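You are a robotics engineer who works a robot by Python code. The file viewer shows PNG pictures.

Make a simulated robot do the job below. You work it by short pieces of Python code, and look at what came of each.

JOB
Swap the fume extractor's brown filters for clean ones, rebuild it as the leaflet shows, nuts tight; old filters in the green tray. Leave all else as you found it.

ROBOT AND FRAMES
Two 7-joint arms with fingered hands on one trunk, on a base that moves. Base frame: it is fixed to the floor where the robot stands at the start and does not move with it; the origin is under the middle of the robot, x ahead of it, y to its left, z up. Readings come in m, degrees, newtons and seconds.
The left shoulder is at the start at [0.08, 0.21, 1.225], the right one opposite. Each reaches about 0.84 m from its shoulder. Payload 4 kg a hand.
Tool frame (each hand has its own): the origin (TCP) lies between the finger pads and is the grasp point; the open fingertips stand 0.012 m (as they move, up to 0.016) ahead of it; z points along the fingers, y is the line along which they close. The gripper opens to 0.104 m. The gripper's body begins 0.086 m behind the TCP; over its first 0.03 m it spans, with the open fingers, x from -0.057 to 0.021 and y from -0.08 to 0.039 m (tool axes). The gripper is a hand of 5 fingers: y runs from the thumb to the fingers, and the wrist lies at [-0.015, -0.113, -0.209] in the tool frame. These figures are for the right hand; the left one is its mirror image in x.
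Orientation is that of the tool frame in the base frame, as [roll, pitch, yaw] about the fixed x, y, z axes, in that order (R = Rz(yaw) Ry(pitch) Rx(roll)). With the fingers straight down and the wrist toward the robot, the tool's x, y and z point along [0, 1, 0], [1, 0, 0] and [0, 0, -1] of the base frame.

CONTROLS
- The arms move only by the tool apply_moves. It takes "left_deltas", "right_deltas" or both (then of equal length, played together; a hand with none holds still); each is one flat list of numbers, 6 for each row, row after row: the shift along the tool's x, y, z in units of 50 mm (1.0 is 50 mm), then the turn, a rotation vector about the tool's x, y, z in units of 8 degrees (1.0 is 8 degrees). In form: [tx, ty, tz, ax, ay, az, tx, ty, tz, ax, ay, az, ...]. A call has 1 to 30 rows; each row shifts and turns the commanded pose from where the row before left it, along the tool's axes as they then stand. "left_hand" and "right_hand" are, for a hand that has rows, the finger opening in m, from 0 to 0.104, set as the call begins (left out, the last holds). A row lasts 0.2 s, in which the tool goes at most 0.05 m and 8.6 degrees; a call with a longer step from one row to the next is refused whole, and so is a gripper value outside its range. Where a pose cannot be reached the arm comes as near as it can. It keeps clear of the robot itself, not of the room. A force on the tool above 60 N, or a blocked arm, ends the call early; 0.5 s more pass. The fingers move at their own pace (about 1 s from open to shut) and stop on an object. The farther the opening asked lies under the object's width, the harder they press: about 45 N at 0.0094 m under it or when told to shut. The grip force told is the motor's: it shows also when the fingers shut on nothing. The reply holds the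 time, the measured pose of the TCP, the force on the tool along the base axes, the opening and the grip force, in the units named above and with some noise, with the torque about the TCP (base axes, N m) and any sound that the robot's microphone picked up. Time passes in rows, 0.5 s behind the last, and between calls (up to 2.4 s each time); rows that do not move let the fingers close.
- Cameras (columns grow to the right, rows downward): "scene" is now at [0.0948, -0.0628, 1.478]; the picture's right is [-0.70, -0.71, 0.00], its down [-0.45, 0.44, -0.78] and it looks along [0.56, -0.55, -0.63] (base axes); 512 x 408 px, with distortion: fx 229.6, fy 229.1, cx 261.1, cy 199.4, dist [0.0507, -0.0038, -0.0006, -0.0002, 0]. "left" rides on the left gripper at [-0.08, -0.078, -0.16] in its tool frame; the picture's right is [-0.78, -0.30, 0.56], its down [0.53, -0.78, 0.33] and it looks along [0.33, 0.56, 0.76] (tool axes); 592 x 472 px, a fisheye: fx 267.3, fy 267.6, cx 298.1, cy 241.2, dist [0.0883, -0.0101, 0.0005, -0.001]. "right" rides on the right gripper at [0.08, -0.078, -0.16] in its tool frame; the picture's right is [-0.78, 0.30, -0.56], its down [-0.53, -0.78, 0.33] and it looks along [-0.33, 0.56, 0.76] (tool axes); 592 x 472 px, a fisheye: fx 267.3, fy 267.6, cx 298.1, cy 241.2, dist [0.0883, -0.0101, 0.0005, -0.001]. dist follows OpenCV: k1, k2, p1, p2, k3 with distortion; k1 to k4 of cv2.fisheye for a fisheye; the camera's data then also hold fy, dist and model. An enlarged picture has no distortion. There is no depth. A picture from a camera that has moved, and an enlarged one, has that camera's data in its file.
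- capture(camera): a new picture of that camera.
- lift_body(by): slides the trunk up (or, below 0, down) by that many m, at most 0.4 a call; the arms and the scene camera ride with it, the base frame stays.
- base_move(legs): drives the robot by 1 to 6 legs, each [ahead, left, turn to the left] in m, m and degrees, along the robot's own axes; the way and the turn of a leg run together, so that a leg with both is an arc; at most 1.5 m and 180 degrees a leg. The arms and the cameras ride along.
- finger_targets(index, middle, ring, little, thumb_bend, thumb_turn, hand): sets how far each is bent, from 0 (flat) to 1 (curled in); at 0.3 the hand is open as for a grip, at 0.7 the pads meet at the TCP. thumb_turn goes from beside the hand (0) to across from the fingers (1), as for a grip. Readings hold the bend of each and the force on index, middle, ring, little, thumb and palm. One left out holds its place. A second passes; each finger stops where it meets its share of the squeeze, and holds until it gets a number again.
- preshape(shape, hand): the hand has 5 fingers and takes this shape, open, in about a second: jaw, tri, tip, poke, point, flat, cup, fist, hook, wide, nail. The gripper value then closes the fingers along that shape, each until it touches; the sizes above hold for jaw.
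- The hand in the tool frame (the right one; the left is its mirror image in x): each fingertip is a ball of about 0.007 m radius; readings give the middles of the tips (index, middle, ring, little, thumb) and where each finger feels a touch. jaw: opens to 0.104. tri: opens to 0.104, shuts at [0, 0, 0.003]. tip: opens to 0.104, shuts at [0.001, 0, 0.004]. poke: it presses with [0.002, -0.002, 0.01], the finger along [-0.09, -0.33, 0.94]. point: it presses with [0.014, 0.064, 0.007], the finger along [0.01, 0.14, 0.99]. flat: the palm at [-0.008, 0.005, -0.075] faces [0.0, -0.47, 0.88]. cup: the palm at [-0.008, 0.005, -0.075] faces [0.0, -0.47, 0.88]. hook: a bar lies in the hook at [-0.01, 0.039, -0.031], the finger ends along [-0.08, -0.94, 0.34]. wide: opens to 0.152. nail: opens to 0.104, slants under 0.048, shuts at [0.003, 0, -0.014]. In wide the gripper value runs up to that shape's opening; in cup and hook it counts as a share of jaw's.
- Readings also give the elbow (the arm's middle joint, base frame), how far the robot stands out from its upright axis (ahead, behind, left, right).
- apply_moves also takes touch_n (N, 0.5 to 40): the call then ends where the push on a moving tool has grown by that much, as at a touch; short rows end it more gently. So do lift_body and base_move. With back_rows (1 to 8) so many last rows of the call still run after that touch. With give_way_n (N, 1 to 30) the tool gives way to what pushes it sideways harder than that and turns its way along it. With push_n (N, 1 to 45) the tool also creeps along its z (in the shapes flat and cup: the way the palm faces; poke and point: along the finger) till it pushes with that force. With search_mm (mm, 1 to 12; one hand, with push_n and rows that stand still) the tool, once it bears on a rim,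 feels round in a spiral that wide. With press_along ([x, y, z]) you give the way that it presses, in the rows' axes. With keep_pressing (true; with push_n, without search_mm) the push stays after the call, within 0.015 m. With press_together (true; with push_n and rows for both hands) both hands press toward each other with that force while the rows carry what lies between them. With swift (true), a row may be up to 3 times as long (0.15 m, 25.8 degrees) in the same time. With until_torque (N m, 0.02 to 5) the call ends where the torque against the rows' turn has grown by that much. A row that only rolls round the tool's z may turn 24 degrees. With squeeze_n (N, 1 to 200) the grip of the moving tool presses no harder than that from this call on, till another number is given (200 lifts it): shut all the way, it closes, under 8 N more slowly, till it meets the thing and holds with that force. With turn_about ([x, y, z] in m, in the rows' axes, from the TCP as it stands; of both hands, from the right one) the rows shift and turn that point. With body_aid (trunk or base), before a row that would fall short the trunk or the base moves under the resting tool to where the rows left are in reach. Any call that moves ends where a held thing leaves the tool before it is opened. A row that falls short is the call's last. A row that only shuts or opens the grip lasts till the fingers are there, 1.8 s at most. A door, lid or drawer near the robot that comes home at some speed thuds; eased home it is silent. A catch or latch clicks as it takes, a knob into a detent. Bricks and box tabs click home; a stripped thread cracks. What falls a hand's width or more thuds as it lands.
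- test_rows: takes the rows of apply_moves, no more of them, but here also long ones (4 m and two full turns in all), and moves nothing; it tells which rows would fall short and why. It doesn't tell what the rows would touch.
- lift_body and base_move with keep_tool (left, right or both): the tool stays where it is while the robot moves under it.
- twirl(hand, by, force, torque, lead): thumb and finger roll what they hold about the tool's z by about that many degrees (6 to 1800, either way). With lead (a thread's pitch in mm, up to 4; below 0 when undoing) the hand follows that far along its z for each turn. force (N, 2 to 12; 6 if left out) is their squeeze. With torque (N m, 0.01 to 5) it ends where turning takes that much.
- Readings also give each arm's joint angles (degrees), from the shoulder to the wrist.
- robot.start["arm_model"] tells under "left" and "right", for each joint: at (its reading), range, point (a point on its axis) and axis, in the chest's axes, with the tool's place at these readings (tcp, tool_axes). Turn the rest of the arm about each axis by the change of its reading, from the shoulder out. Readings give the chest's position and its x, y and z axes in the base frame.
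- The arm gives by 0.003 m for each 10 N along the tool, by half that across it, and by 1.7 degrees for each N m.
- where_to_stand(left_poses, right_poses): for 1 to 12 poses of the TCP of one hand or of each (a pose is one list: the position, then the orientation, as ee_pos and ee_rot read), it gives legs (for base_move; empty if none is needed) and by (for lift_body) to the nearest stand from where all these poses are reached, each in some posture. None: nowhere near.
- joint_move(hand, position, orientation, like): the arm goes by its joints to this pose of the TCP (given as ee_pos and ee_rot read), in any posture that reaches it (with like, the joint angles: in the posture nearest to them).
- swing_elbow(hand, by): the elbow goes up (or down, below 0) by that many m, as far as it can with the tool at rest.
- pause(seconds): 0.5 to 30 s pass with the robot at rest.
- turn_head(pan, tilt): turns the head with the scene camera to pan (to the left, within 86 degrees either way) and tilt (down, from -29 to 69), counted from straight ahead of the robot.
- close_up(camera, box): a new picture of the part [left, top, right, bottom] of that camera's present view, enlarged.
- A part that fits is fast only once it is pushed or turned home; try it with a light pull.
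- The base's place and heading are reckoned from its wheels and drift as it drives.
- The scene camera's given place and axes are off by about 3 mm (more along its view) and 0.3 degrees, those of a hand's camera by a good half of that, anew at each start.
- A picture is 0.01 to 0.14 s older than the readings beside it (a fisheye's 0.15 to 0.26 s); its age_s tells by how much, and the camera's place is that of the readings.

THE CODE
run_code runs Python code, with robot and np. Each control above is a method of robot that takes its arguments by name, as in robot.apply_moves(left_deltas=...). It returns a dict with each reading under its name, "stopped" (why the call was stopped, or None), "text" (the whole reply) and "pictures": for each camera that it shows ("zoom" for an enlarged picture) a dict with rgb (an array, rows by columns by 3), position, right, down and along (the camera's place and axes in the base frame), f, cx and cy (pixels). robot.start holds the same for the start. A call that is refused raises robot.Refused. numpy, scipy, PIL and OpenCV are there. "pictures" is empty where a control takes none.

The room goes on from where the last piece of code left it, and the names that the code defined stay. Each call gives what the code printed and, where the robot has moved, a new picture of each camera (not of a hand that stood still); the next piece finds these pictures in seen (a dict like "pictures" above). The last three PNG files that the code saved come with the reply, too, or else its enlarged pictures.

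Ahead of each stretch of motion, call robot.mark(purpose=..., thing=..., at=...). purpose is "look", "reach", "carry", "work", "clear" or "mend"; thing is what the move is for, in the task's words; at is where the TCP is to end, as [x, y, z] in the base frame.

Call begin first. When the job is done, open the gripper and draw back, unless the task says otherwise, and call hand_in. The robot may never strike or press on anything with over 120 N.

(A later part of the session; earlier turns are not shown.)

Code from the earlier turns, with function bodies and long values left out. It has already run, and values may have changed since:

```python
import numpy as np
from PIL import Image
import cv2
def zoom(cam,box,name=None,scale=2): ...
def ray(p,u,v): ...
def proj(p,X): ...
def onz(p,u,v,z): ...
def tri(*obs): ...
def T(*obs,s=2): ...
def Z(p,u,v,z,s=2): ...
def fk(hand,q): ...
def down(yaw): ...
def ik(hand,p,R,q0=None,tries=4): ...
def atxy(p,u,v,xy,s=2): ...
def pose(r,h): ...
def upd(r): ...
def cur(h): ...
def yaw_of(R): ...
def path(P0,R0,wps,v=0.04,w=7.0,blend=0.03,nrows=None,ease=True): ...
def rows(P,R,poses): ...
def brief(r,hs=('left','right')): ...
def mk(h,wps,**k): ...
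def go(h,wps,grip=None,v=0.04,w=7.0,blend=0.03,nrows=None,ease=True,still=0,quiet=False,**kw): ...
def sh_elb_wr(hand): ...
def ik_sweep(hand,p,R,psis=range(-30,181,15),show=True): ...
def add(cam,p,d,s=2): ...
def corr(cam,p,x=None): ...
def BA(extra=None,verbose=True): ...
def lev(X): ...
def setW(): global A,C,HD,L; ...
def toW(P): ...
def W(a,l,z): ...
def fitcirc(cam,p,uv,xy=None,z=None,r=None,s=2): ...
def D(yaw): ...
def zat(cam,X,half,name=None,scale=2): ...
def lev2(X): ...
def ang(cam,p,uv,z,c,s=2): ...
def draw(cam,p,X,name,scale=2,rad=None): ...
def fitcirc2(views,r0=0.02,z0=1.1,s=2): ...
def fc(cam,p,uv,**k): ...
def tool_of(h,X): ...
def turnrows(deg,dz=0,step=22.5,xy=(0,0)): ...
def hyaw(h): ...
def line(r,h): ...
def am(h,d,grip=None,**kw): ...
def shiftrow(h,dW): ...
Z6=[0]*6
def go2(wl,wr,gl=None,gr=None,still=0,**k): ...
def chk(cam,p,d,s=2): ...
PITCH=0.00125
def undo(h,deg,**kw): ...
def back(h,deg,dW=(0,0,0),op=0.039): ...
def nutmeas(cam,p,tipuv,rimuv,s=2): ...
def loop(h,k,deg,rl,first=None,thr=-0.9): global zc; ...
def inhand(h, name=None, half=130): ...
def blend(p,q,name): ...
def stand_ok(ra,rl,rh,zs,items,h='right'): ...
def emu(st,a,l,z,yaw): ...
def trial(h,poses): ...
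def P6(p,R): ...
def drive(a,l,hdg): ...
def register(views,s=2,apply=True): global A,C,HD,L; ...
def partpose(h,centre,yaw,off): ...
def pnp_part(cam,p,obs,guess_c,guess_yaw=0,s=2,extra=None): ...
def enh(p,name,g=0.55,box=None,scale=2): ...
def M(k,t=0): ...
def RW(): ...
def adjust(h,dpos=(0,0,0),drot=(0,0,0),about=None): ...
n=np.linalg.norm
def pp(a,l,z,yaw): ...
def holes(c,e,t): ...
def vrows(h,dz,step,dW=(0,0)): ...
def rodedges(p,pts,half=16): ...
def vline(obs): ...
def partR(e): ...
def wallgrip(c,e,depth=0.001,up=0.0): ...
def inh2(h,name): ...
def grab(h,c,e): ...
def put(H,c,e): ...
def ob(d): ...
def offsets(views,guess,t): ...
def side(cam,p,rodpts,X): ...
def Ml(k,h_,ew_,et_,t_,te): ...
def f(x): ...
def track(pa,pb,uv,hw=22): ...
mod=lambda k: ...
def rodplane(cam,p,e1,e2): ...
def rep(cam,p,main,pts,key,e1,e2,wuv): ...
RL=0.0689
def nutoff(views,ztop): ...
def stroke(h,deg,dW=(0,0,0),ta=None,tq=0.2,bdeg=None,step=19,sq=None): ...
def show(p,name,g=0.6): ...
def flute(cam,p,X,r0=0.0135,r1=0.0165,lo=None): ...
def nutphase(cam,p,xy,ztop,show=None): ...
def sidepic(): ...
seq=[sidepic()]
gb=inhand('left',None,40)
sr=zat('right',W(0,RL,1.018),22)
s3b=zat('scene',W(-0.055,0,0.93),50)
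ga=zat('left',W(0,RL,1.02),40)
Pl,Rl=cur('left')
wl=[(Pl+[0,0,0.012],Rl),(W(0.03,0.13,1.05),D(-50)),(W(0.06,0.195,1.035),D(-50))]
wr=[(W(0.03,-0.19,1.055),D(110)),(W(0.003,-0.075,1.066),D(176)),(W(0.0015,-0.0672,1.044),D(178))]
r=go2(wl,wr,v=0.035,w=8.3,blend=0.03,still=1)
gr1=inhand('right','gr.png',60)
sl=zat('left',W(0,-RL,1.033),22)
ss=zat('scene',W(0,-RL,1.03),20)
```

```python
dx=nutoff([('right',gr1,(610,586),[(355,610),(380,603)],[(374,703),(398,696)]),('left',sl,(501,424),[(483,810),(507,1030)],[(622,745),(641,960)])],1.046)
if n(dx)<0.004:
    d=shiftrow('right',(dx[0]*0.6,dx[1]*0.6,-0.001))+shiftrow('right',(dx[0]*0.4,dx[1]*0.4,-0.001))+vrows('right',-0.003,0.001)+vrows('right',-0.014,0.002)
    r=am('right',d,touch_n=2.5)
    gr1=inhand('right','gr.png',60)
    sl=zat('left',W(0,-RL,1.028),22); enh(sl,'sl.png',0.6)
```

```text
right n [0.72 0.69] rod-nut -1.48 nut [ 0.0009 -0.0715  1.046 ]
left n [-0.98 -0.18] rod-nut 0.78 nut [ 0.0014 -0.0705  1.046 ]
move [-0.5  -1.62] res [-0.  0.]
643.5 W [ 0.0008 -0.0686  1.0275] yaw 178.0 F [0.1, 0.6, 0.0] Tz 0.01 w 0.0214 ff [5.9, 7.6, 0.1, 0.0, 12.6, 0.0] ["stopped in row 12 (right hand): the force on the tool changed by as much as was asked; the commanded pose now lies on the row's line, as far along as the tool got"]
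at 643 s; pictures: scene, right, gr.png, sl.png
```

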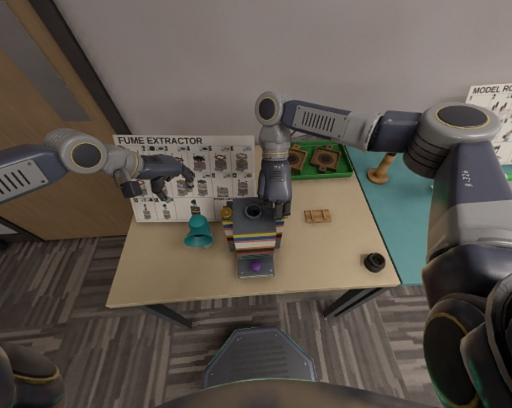

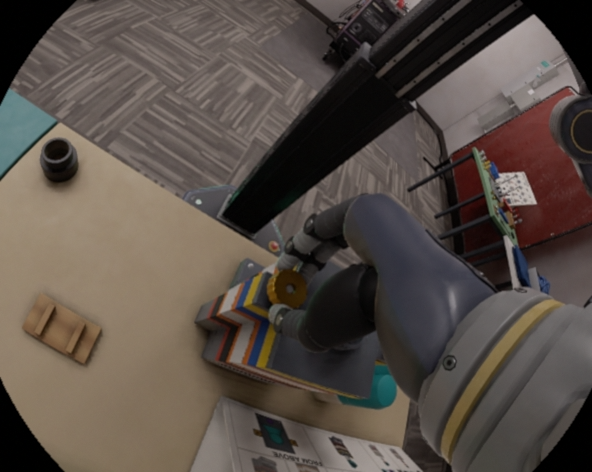

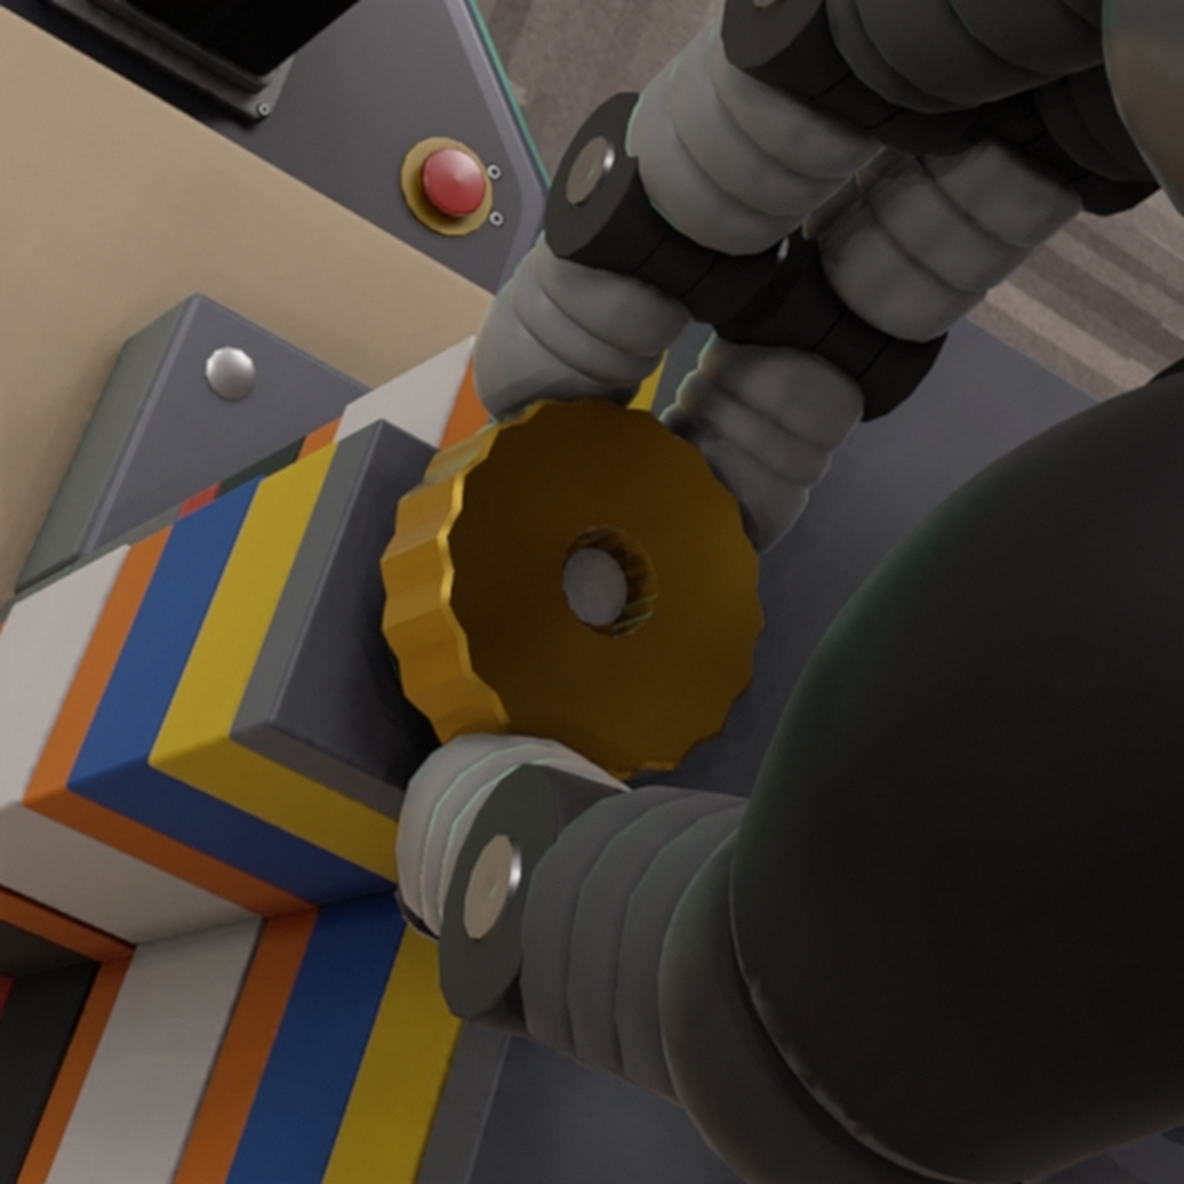

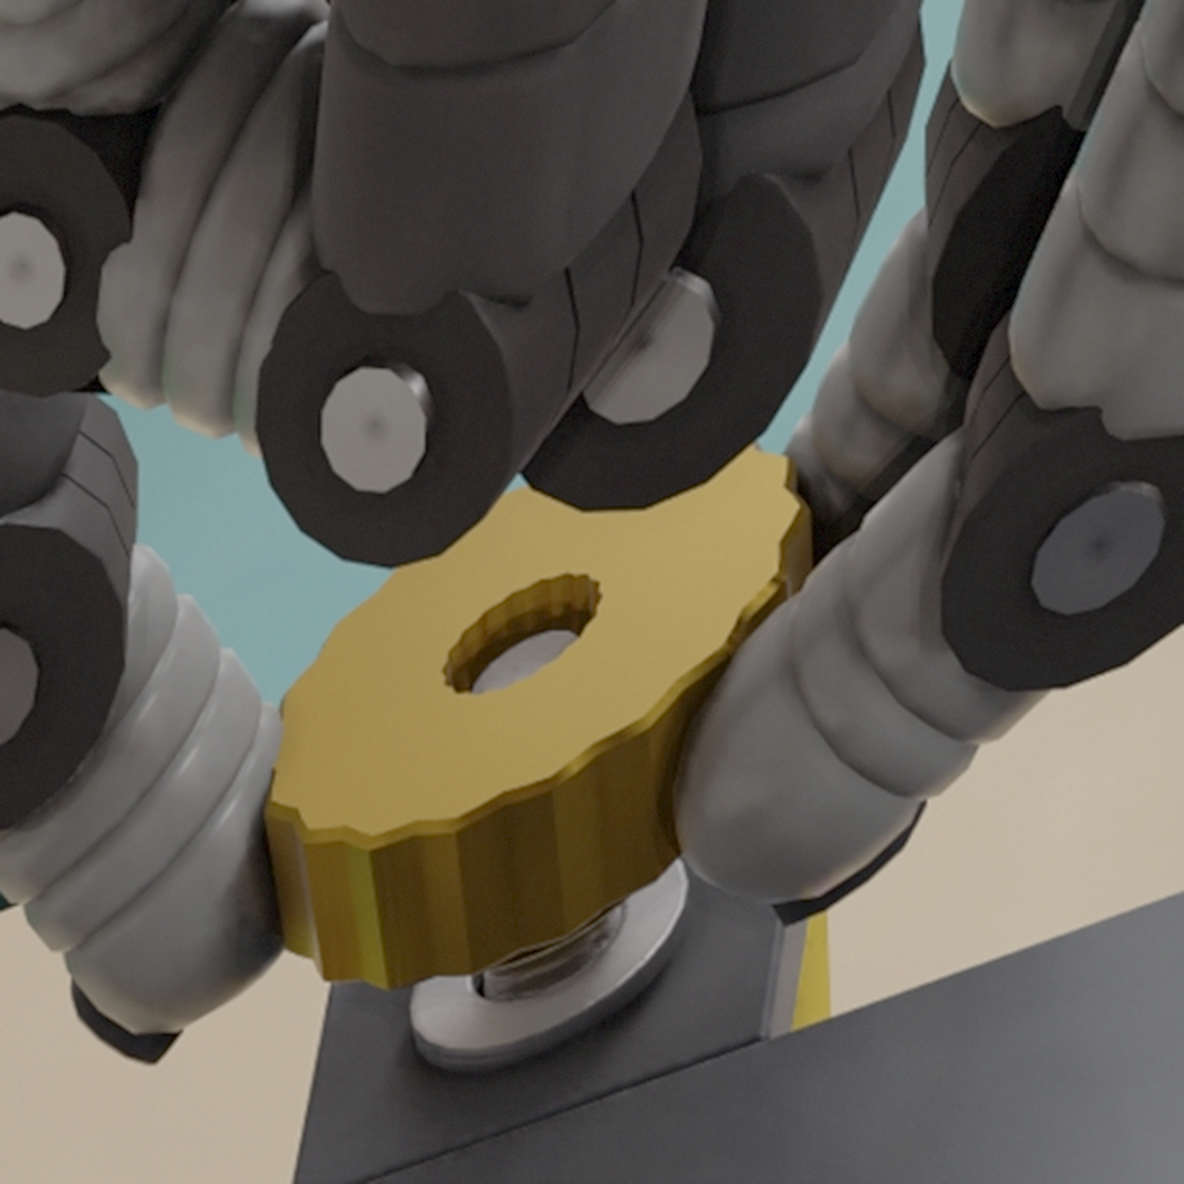

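```python
robot.mark(purpose='work',thing='right brass nut',at=[float(x) for x in W(0,-RL,1.0225)])
taR=(0.0005,0.0006,0)
r=am('right',[0,0,0.0009/0.05,0,0,0]+turnrows(218,PITCH*218/360+0.0002,step=19),until_torque=0.25,turn_about=list(taR))
log=[inhand('right',None,30)]
if not r['stopped']:
    for i in range(4):
        r=stroke('right',218,(0,0,0.0013) if i==0 else (0,0,0),taR)
        log.append(inhand('right',None,30))
        if r['stopped'] or 'heard' in r['text']: break
Image.fromarray(np.hstack([(255*(p['rgb'][146:446,146:446]/255.)**0.6).astype(np.uint8) for p in log])).save('cmp.png')
gr1=inhand('right',None,40); enh(gr1,'gr.png',0.6)
sl=zat('left',W(0,-RL,1.022),22); enh(sl,'sl.png',0.6)
```

```text
647.0 W [-0.0018 -0.0708  1.0253] yaw -40.1 F [-1.4, -0.1, 3.6] Tz 0.03 w 0.022 ff [7.1, 7.8, 0.0, 0.1, 14.2, 0.0] 
651.6 W [-0.0005 -0.0692  1.0258] yaw 177.8 F [-0.2, 0.5, 0.0] Tz 0.02 w 0.0386 ff [0.0, 0.0, 0.1, 0.0, 0.1, 0.0] 
655.4 W [ 0.0012 -0.0683  1.0242] yaw -40.4 F [4.9, 2.5, 1.9] Tz 0.02 w 0.0223 ff [6.9, 8.4, 0.0, 0.1, 13.3, 0.0] 
660.7 W [ 0.0006 -0.0703  1.0235] yaw 177.9 F [0.7, 0.0, -0.4] Tz -0.02 w 0.0389 ff [0.0, 0.0, 0.0, 0.0, 0.0, 0.0] 
665.0 W [ 0.0001 -0.0701  1.023 ] yaw -40.1 F [2.2, -0.6, -0.5] Tz 0.05 w 0.022 ff [7.5, 6.6, 0.1, 0.0, 11.3, 0.0] 
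669.8 W [ 0.0009 -0.0703  1.0234] yaw 178.0 F [-0.2, -0.8, 0.0] Tz 0.0 w 0.0393 ff [0.0, 0.0, 0.0, 0.0, 0.1, 0.1] 
674.1 W [ 0.0001 -0.0691  1.0229] yaw -40.1 F [2.9, 0.4, 0.5] Tz 0.02 w 0.0208 ff [6.8, 6.2, 0.1, 0.0, 10.7, 0.0] 
678.3 W [ 0.0006 -0.0691  1.0208] yaw 177.7 F [-0.4, 0.0, 0.3] Tz 0.04 w 0.0398 ff [0.1, 0.1, 0.0, 0.1, 0.1, 0.0] 
682.5 W [-0.0008 -0.0699  1.0215] yaw -40.2 F [3.7, 1.0, 0.8] Tz 0.05 w 0.0204 ff [8.9, 6.0, 0.0, 0.1, 13.2, 0.0]
at 682 s; pictures: scene, right, cmp.png, gr.png, sl.png
```

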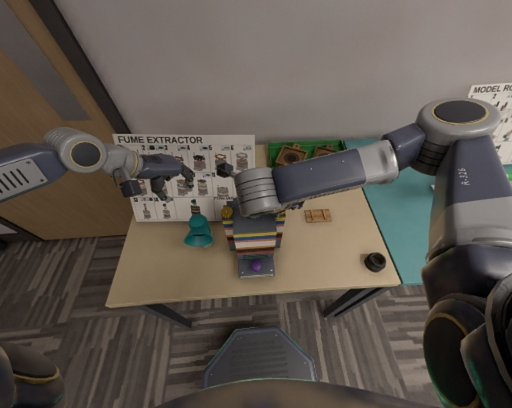

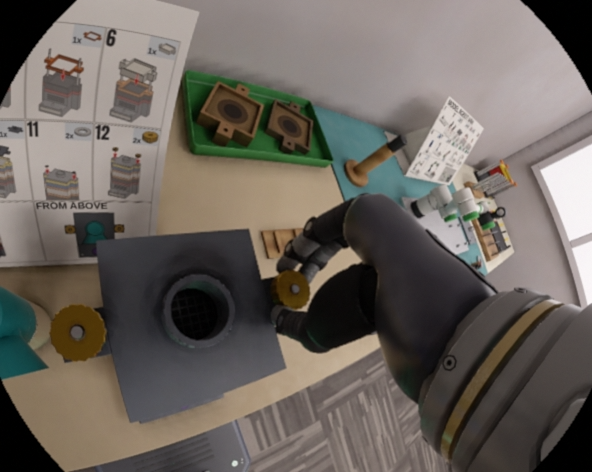

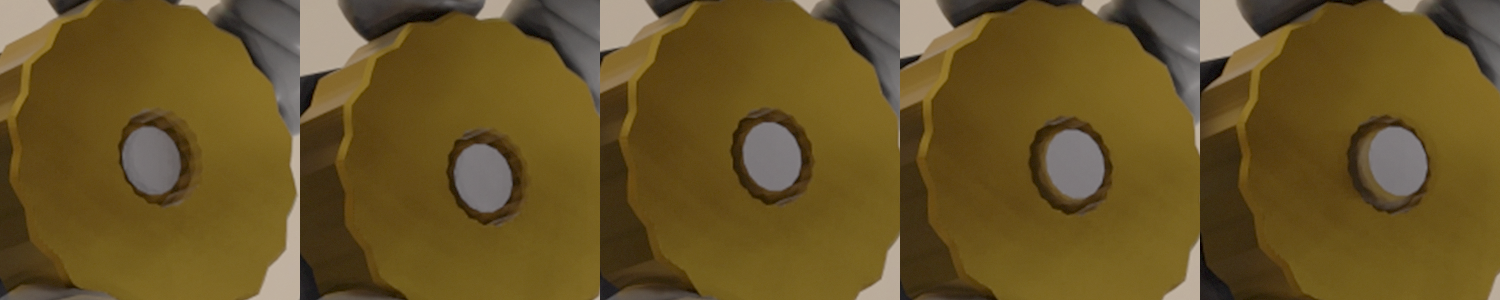

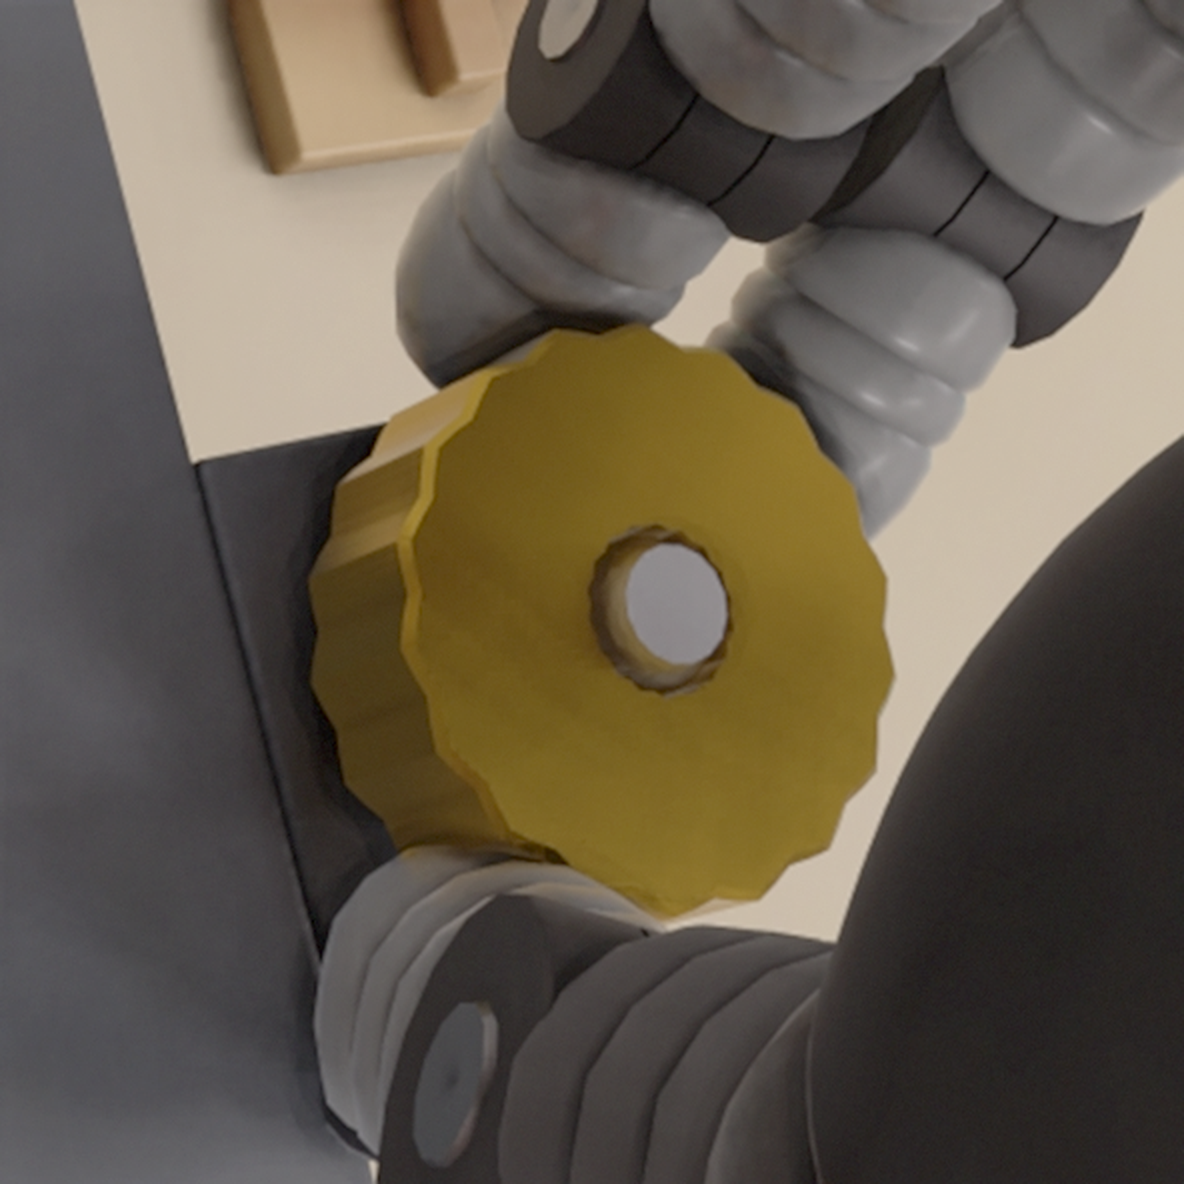

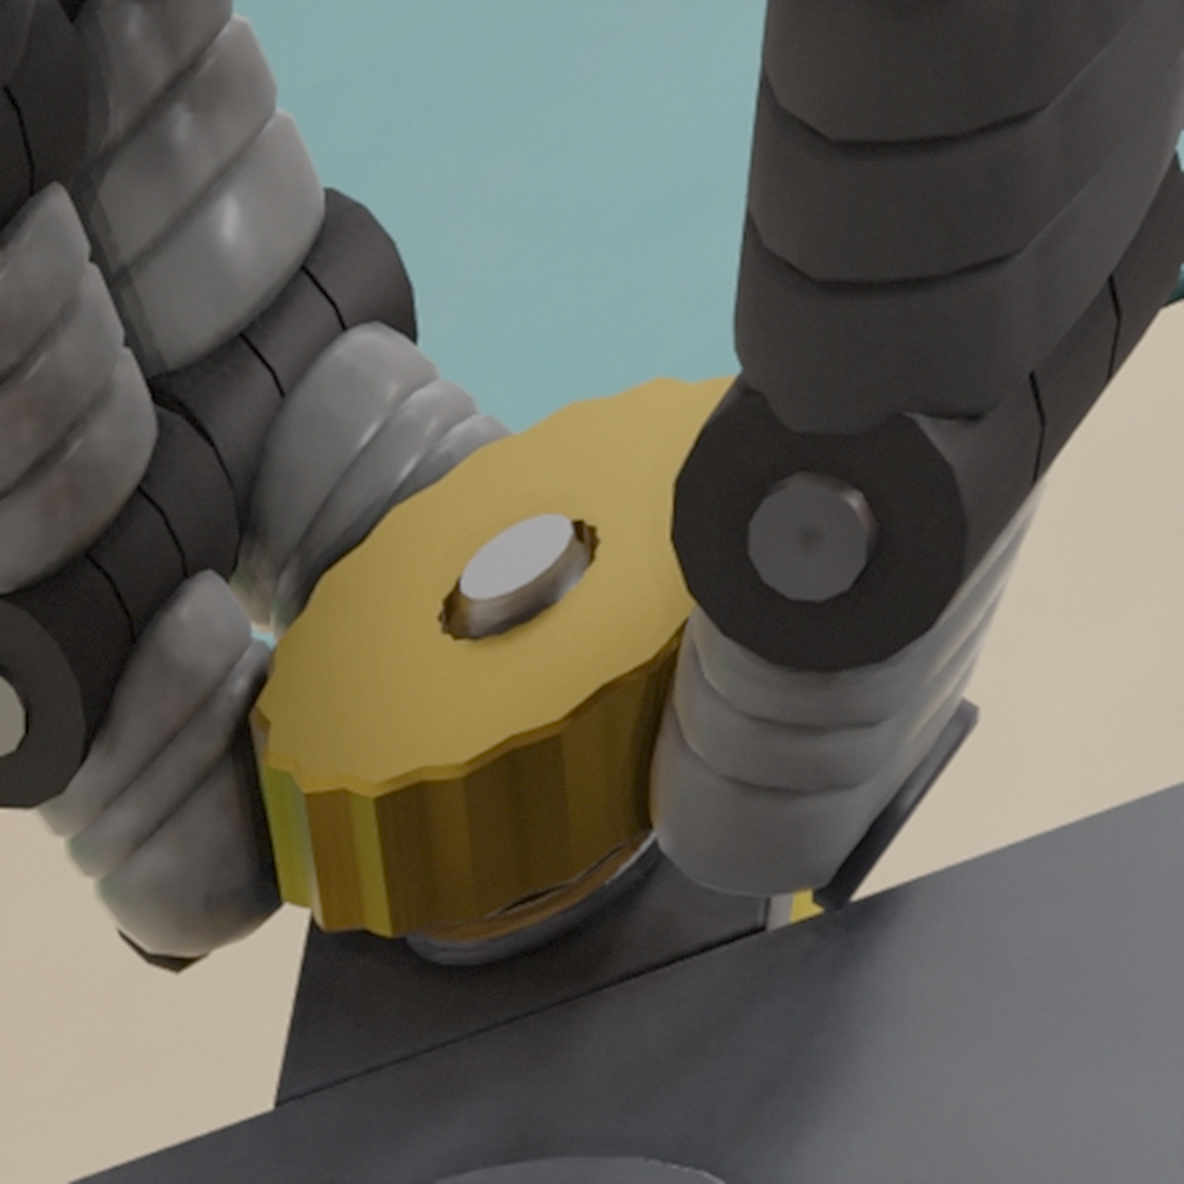

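```python
r=stroke('right',218,(0,0.0003,0.0015),taR,tq=0.16,step=12)
print(r['right_fingertips'],r['right_touch'])
gr1=inhand('right',None,40); enh(gr1,'gr.png',0.6)
sl=zat('left',W(0,-RL,1.022),22); enh(sl,'sl.png',0.6)
```

```text
687.0 W [-0.0013 -0.0705  1.0216] yaw 178.2 F [0.7, 0.5, 0.6] Tz -0.02 w 0.0411 ff [0.0, 0.0, 0.0, 0.1, 0.1, 0.0] 
692.1 W [-0.0003 -0.0709  1.0211] yaw -40.4 F [1.5, 0.4, 0.7] Tz 0.01 w 0.0242 ff [4.7, 3.8, 0.0, 0.0, 7.0, 0.1] 
[[0.0093, 0.0182, 0.0034], [-0.0096, 0.0183, 0.0039], [-0.0251, -0.0036, -0.0662], [-0.0361, -0.0051, -0.0695], [0.0002, -0.0191, 0.0017]] [[0.0066, 0.0134, 0.003], [-0.0068, 0.013, 0.004], None, None, [0.0004, -0.0145, 0.0016]]
at 692 s; pictures: scene, right, gr.png, sl.png
```

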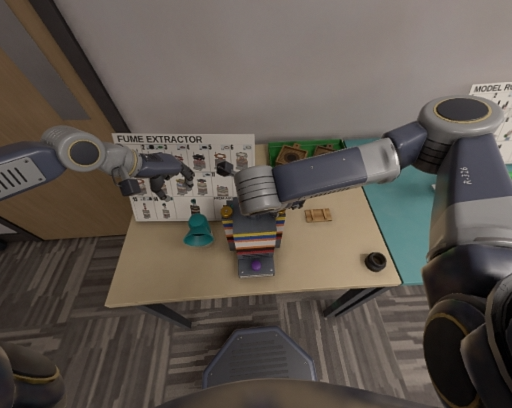

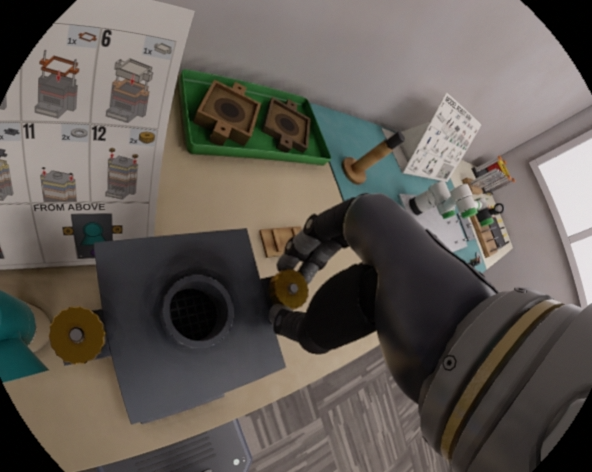

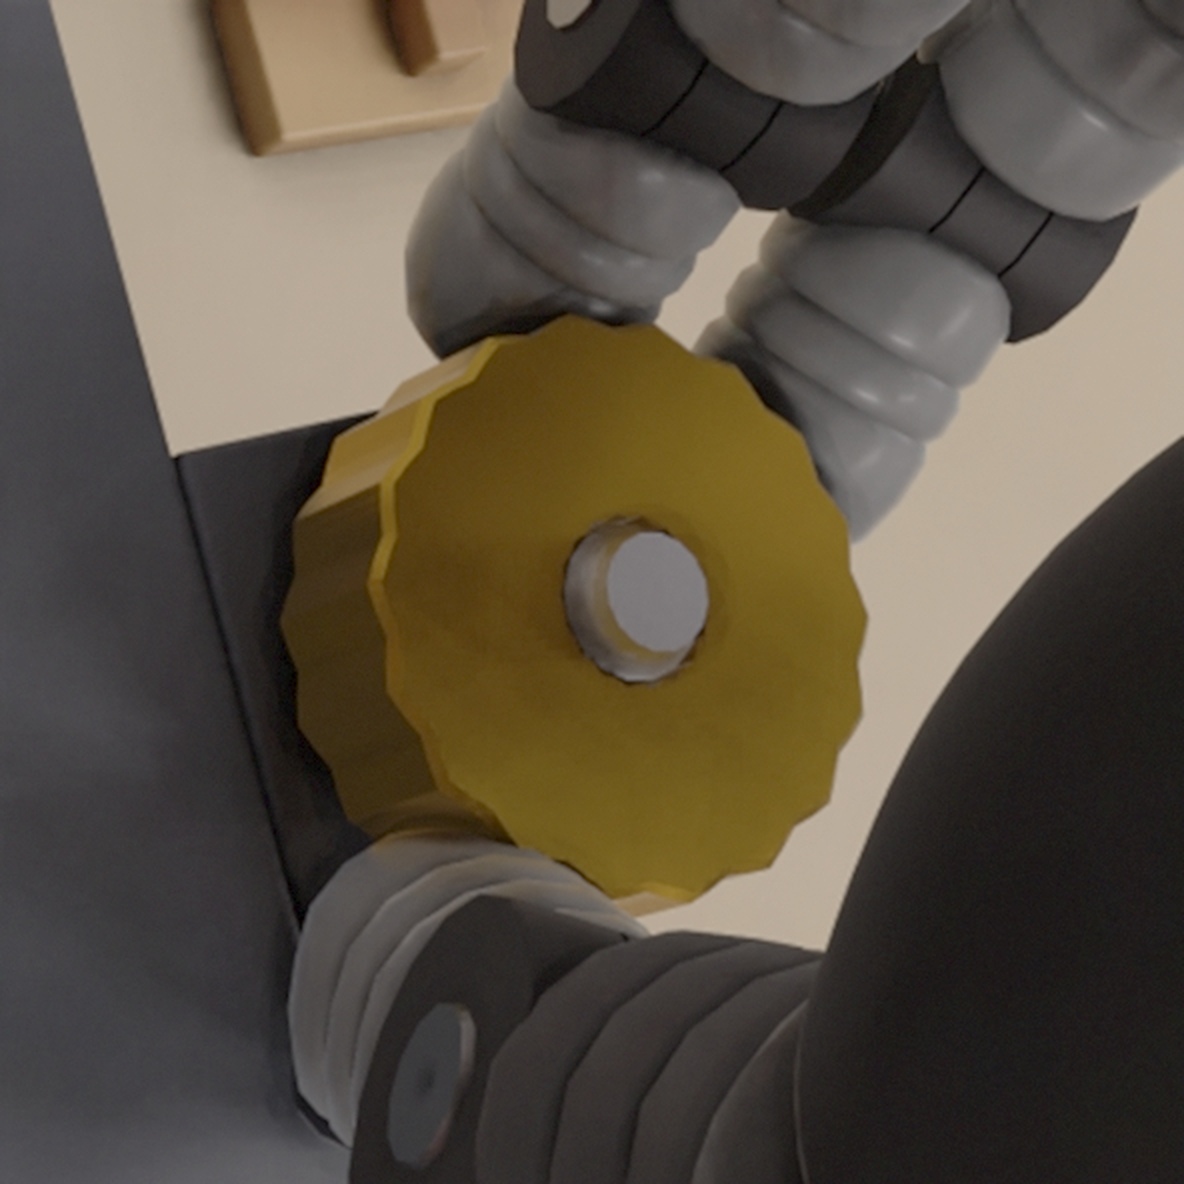

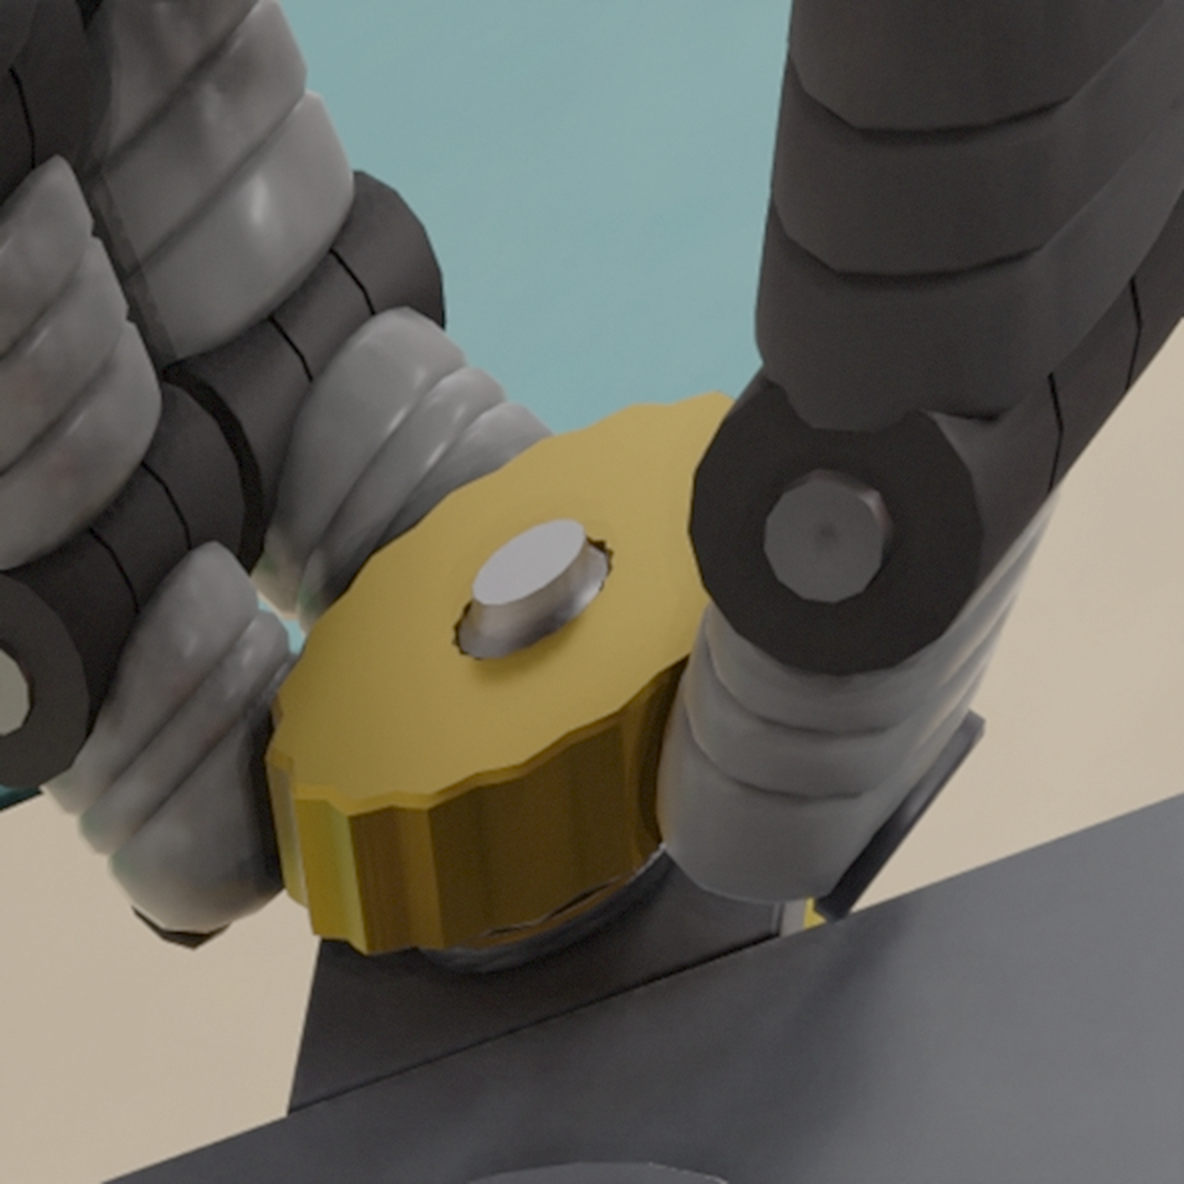

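```python
r=stroke('right',160,(0.0004,0.0008,0.0012),taR,tq=0.15,step=9)
print(r['right_fingertips'],r['right_touch'])
gr1=inhand('right',None,40); enh(gr1,'gr.png',0.6)
sl=zat('left',W(0,-RL,1.022),22); enh(sl,'sl.png',0.6)
```

```text
695.8 W [ 0.0007 -0.0696  1.0241] yaw 119.9 F [-0.6, 0.0, 0.7] Tz -0.01 w 0.0397 ff [0.0, 0.0, 0.0, 0.0, 0.0, 0.1] 
700.9 W [-0.0007 -0.0706  1.0232] yaw -40.3 F [-0.7, -1.2, 0.4] Tz 0.06 w 0.0222 ff [7.2, 7.4, 0.0, 0.0, 12.5, 0.1] 
[[0.0093, 0.017, 0.0042], [-0.0095, 0.0161, 0.0039], [-0.0244, -0.0045, -0.0659], [-0.0371, -0.0055, -0.0706], [-0.0014, -0.0197, 0.0016]] [[0.0062, 0.0137, 0.004], [-0.007, 0.0112, 0.004], None, None, [-0.0009, -0.0157, 0.0024]]
at 701 s; pictures: scene, gr.png, sl.png
```

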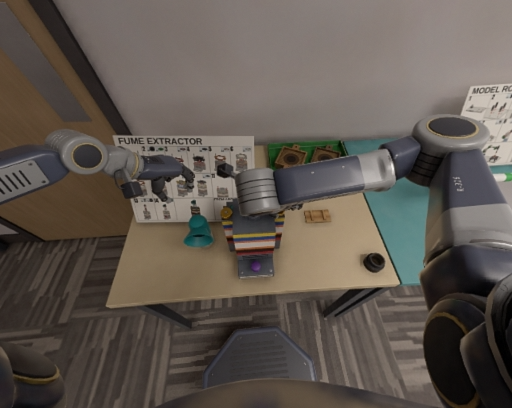

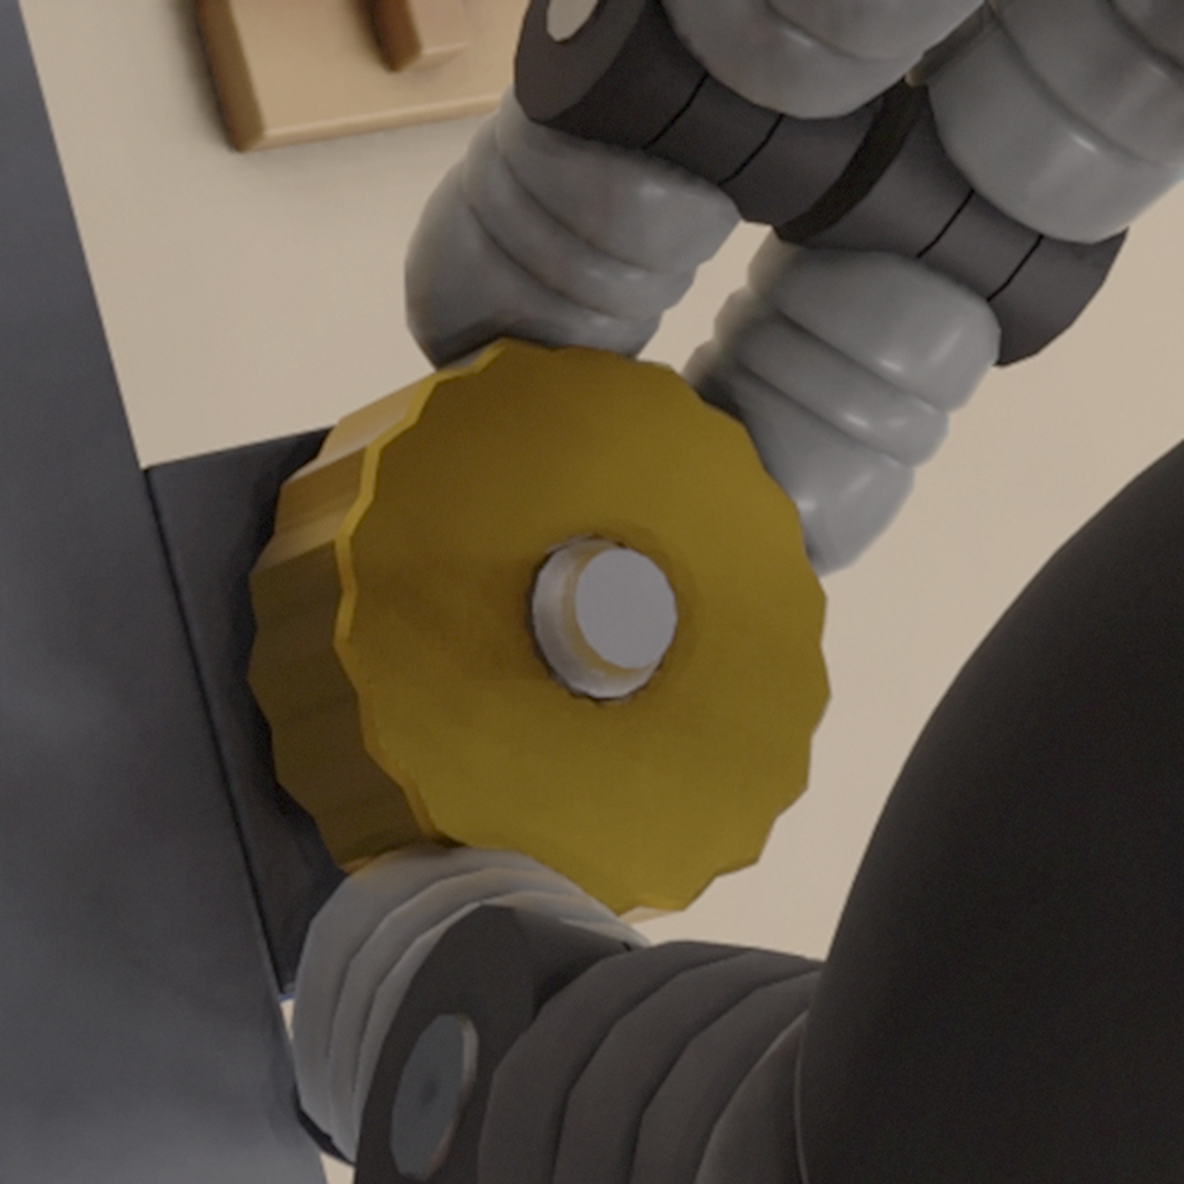

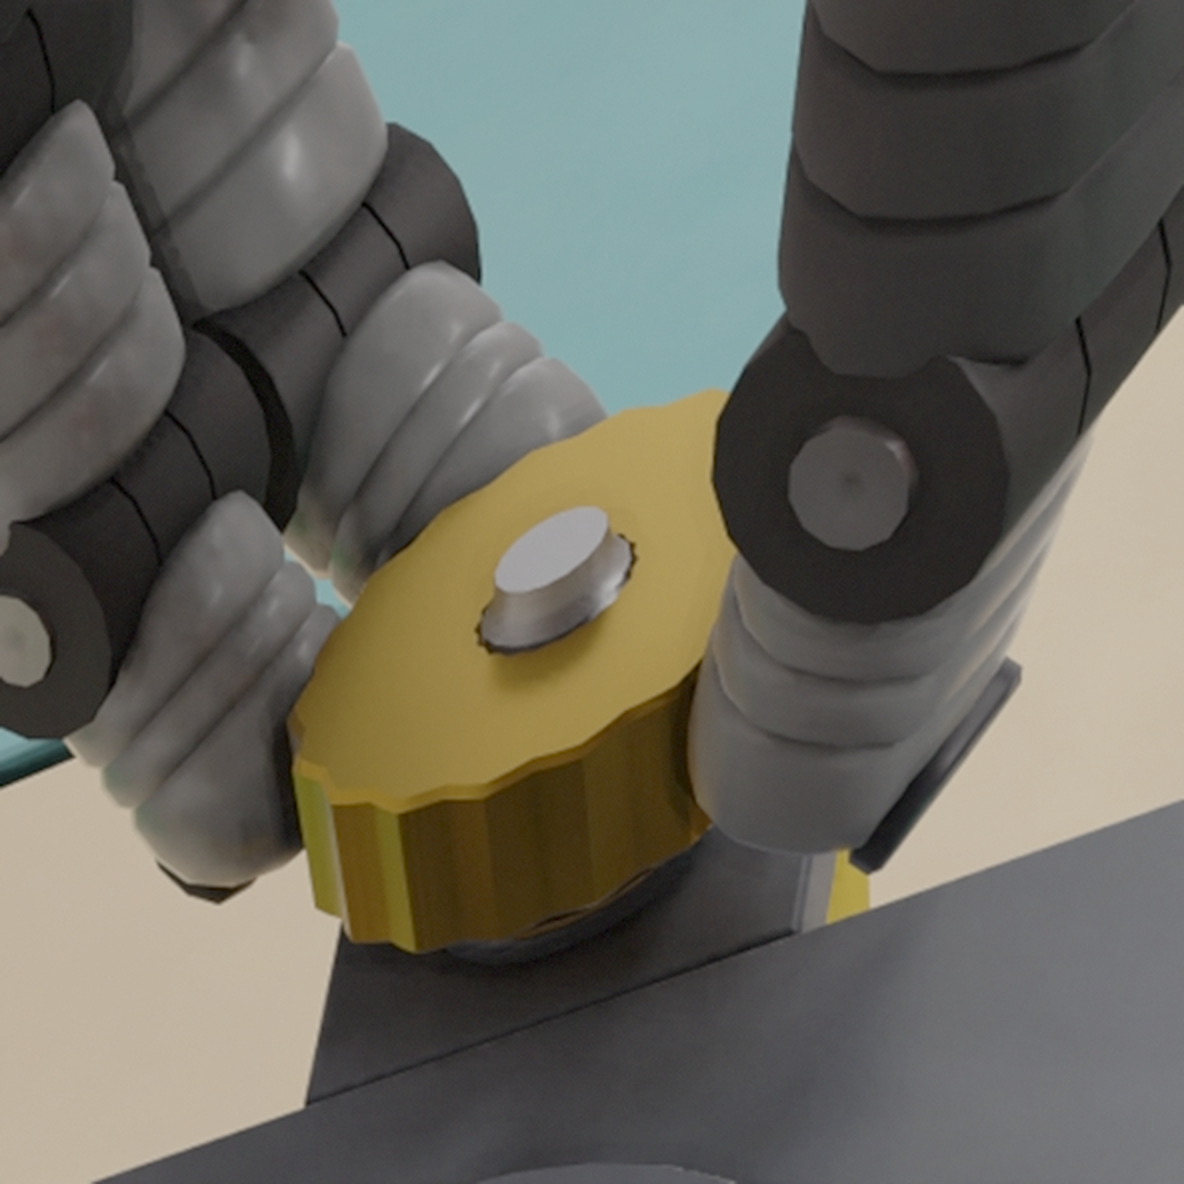

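```python
r=am('right',Z6+shiftrow('right',(0.0003,0.0006,0.0))+turnrows(-119,0,step=23.9),0.039,turn_about=list(taR))
r=am('right',Z6*2+turnrows(100,0.0001,step=7),0.0,until_torque=0.2,turn_about=list(taR))
print(r['right_fingertips'],r['right_touch'])
gr1=inhand('right',None,40); enh(gr1,'gr.png',0.6)
sl=zat('left',W(0,-RL,1.022),22); enh(sl,'sl.png',0.6)
sl2=zat('left',W(0,RL,1.008),30); enh(sl2,'sl2.png',0.6)
```

```text
704.7 W [ 0.0013 -0.0697  1.0214] yaw 79.1 F [0.7, 0.0, -0.1] Tz 0.0 w 0.04 ff [0.0, 0.1, 0.1, 0.0, 0.0, 0.0] 
710.9 W [-0.0004 -0.0704  1.0237] yaw -21.0 F [-0.6, -2.3, -0.6] Tz 0.12 w 0.0207 ff [7.9, 7.3, 0.0, 0.1, 12.5, 0.0] 
[[0.0088, 0.0167, 0.0043], [-0.0092, 0.0158, 0.0042], [-0.025, -0.0045, -0.0653], [-0.0365, -0.0065, -0.0697], [-0.0011, -0.0204, 0.0032]] [[0.0057, 0.0127, 0.0046], [-0.0066, 0.0123, 0.004], None, None, [0.0009, -0.0148, 0.0023]]
at 717 s; pictures: scene, right, gr.png, sl.png, sl2.png
```

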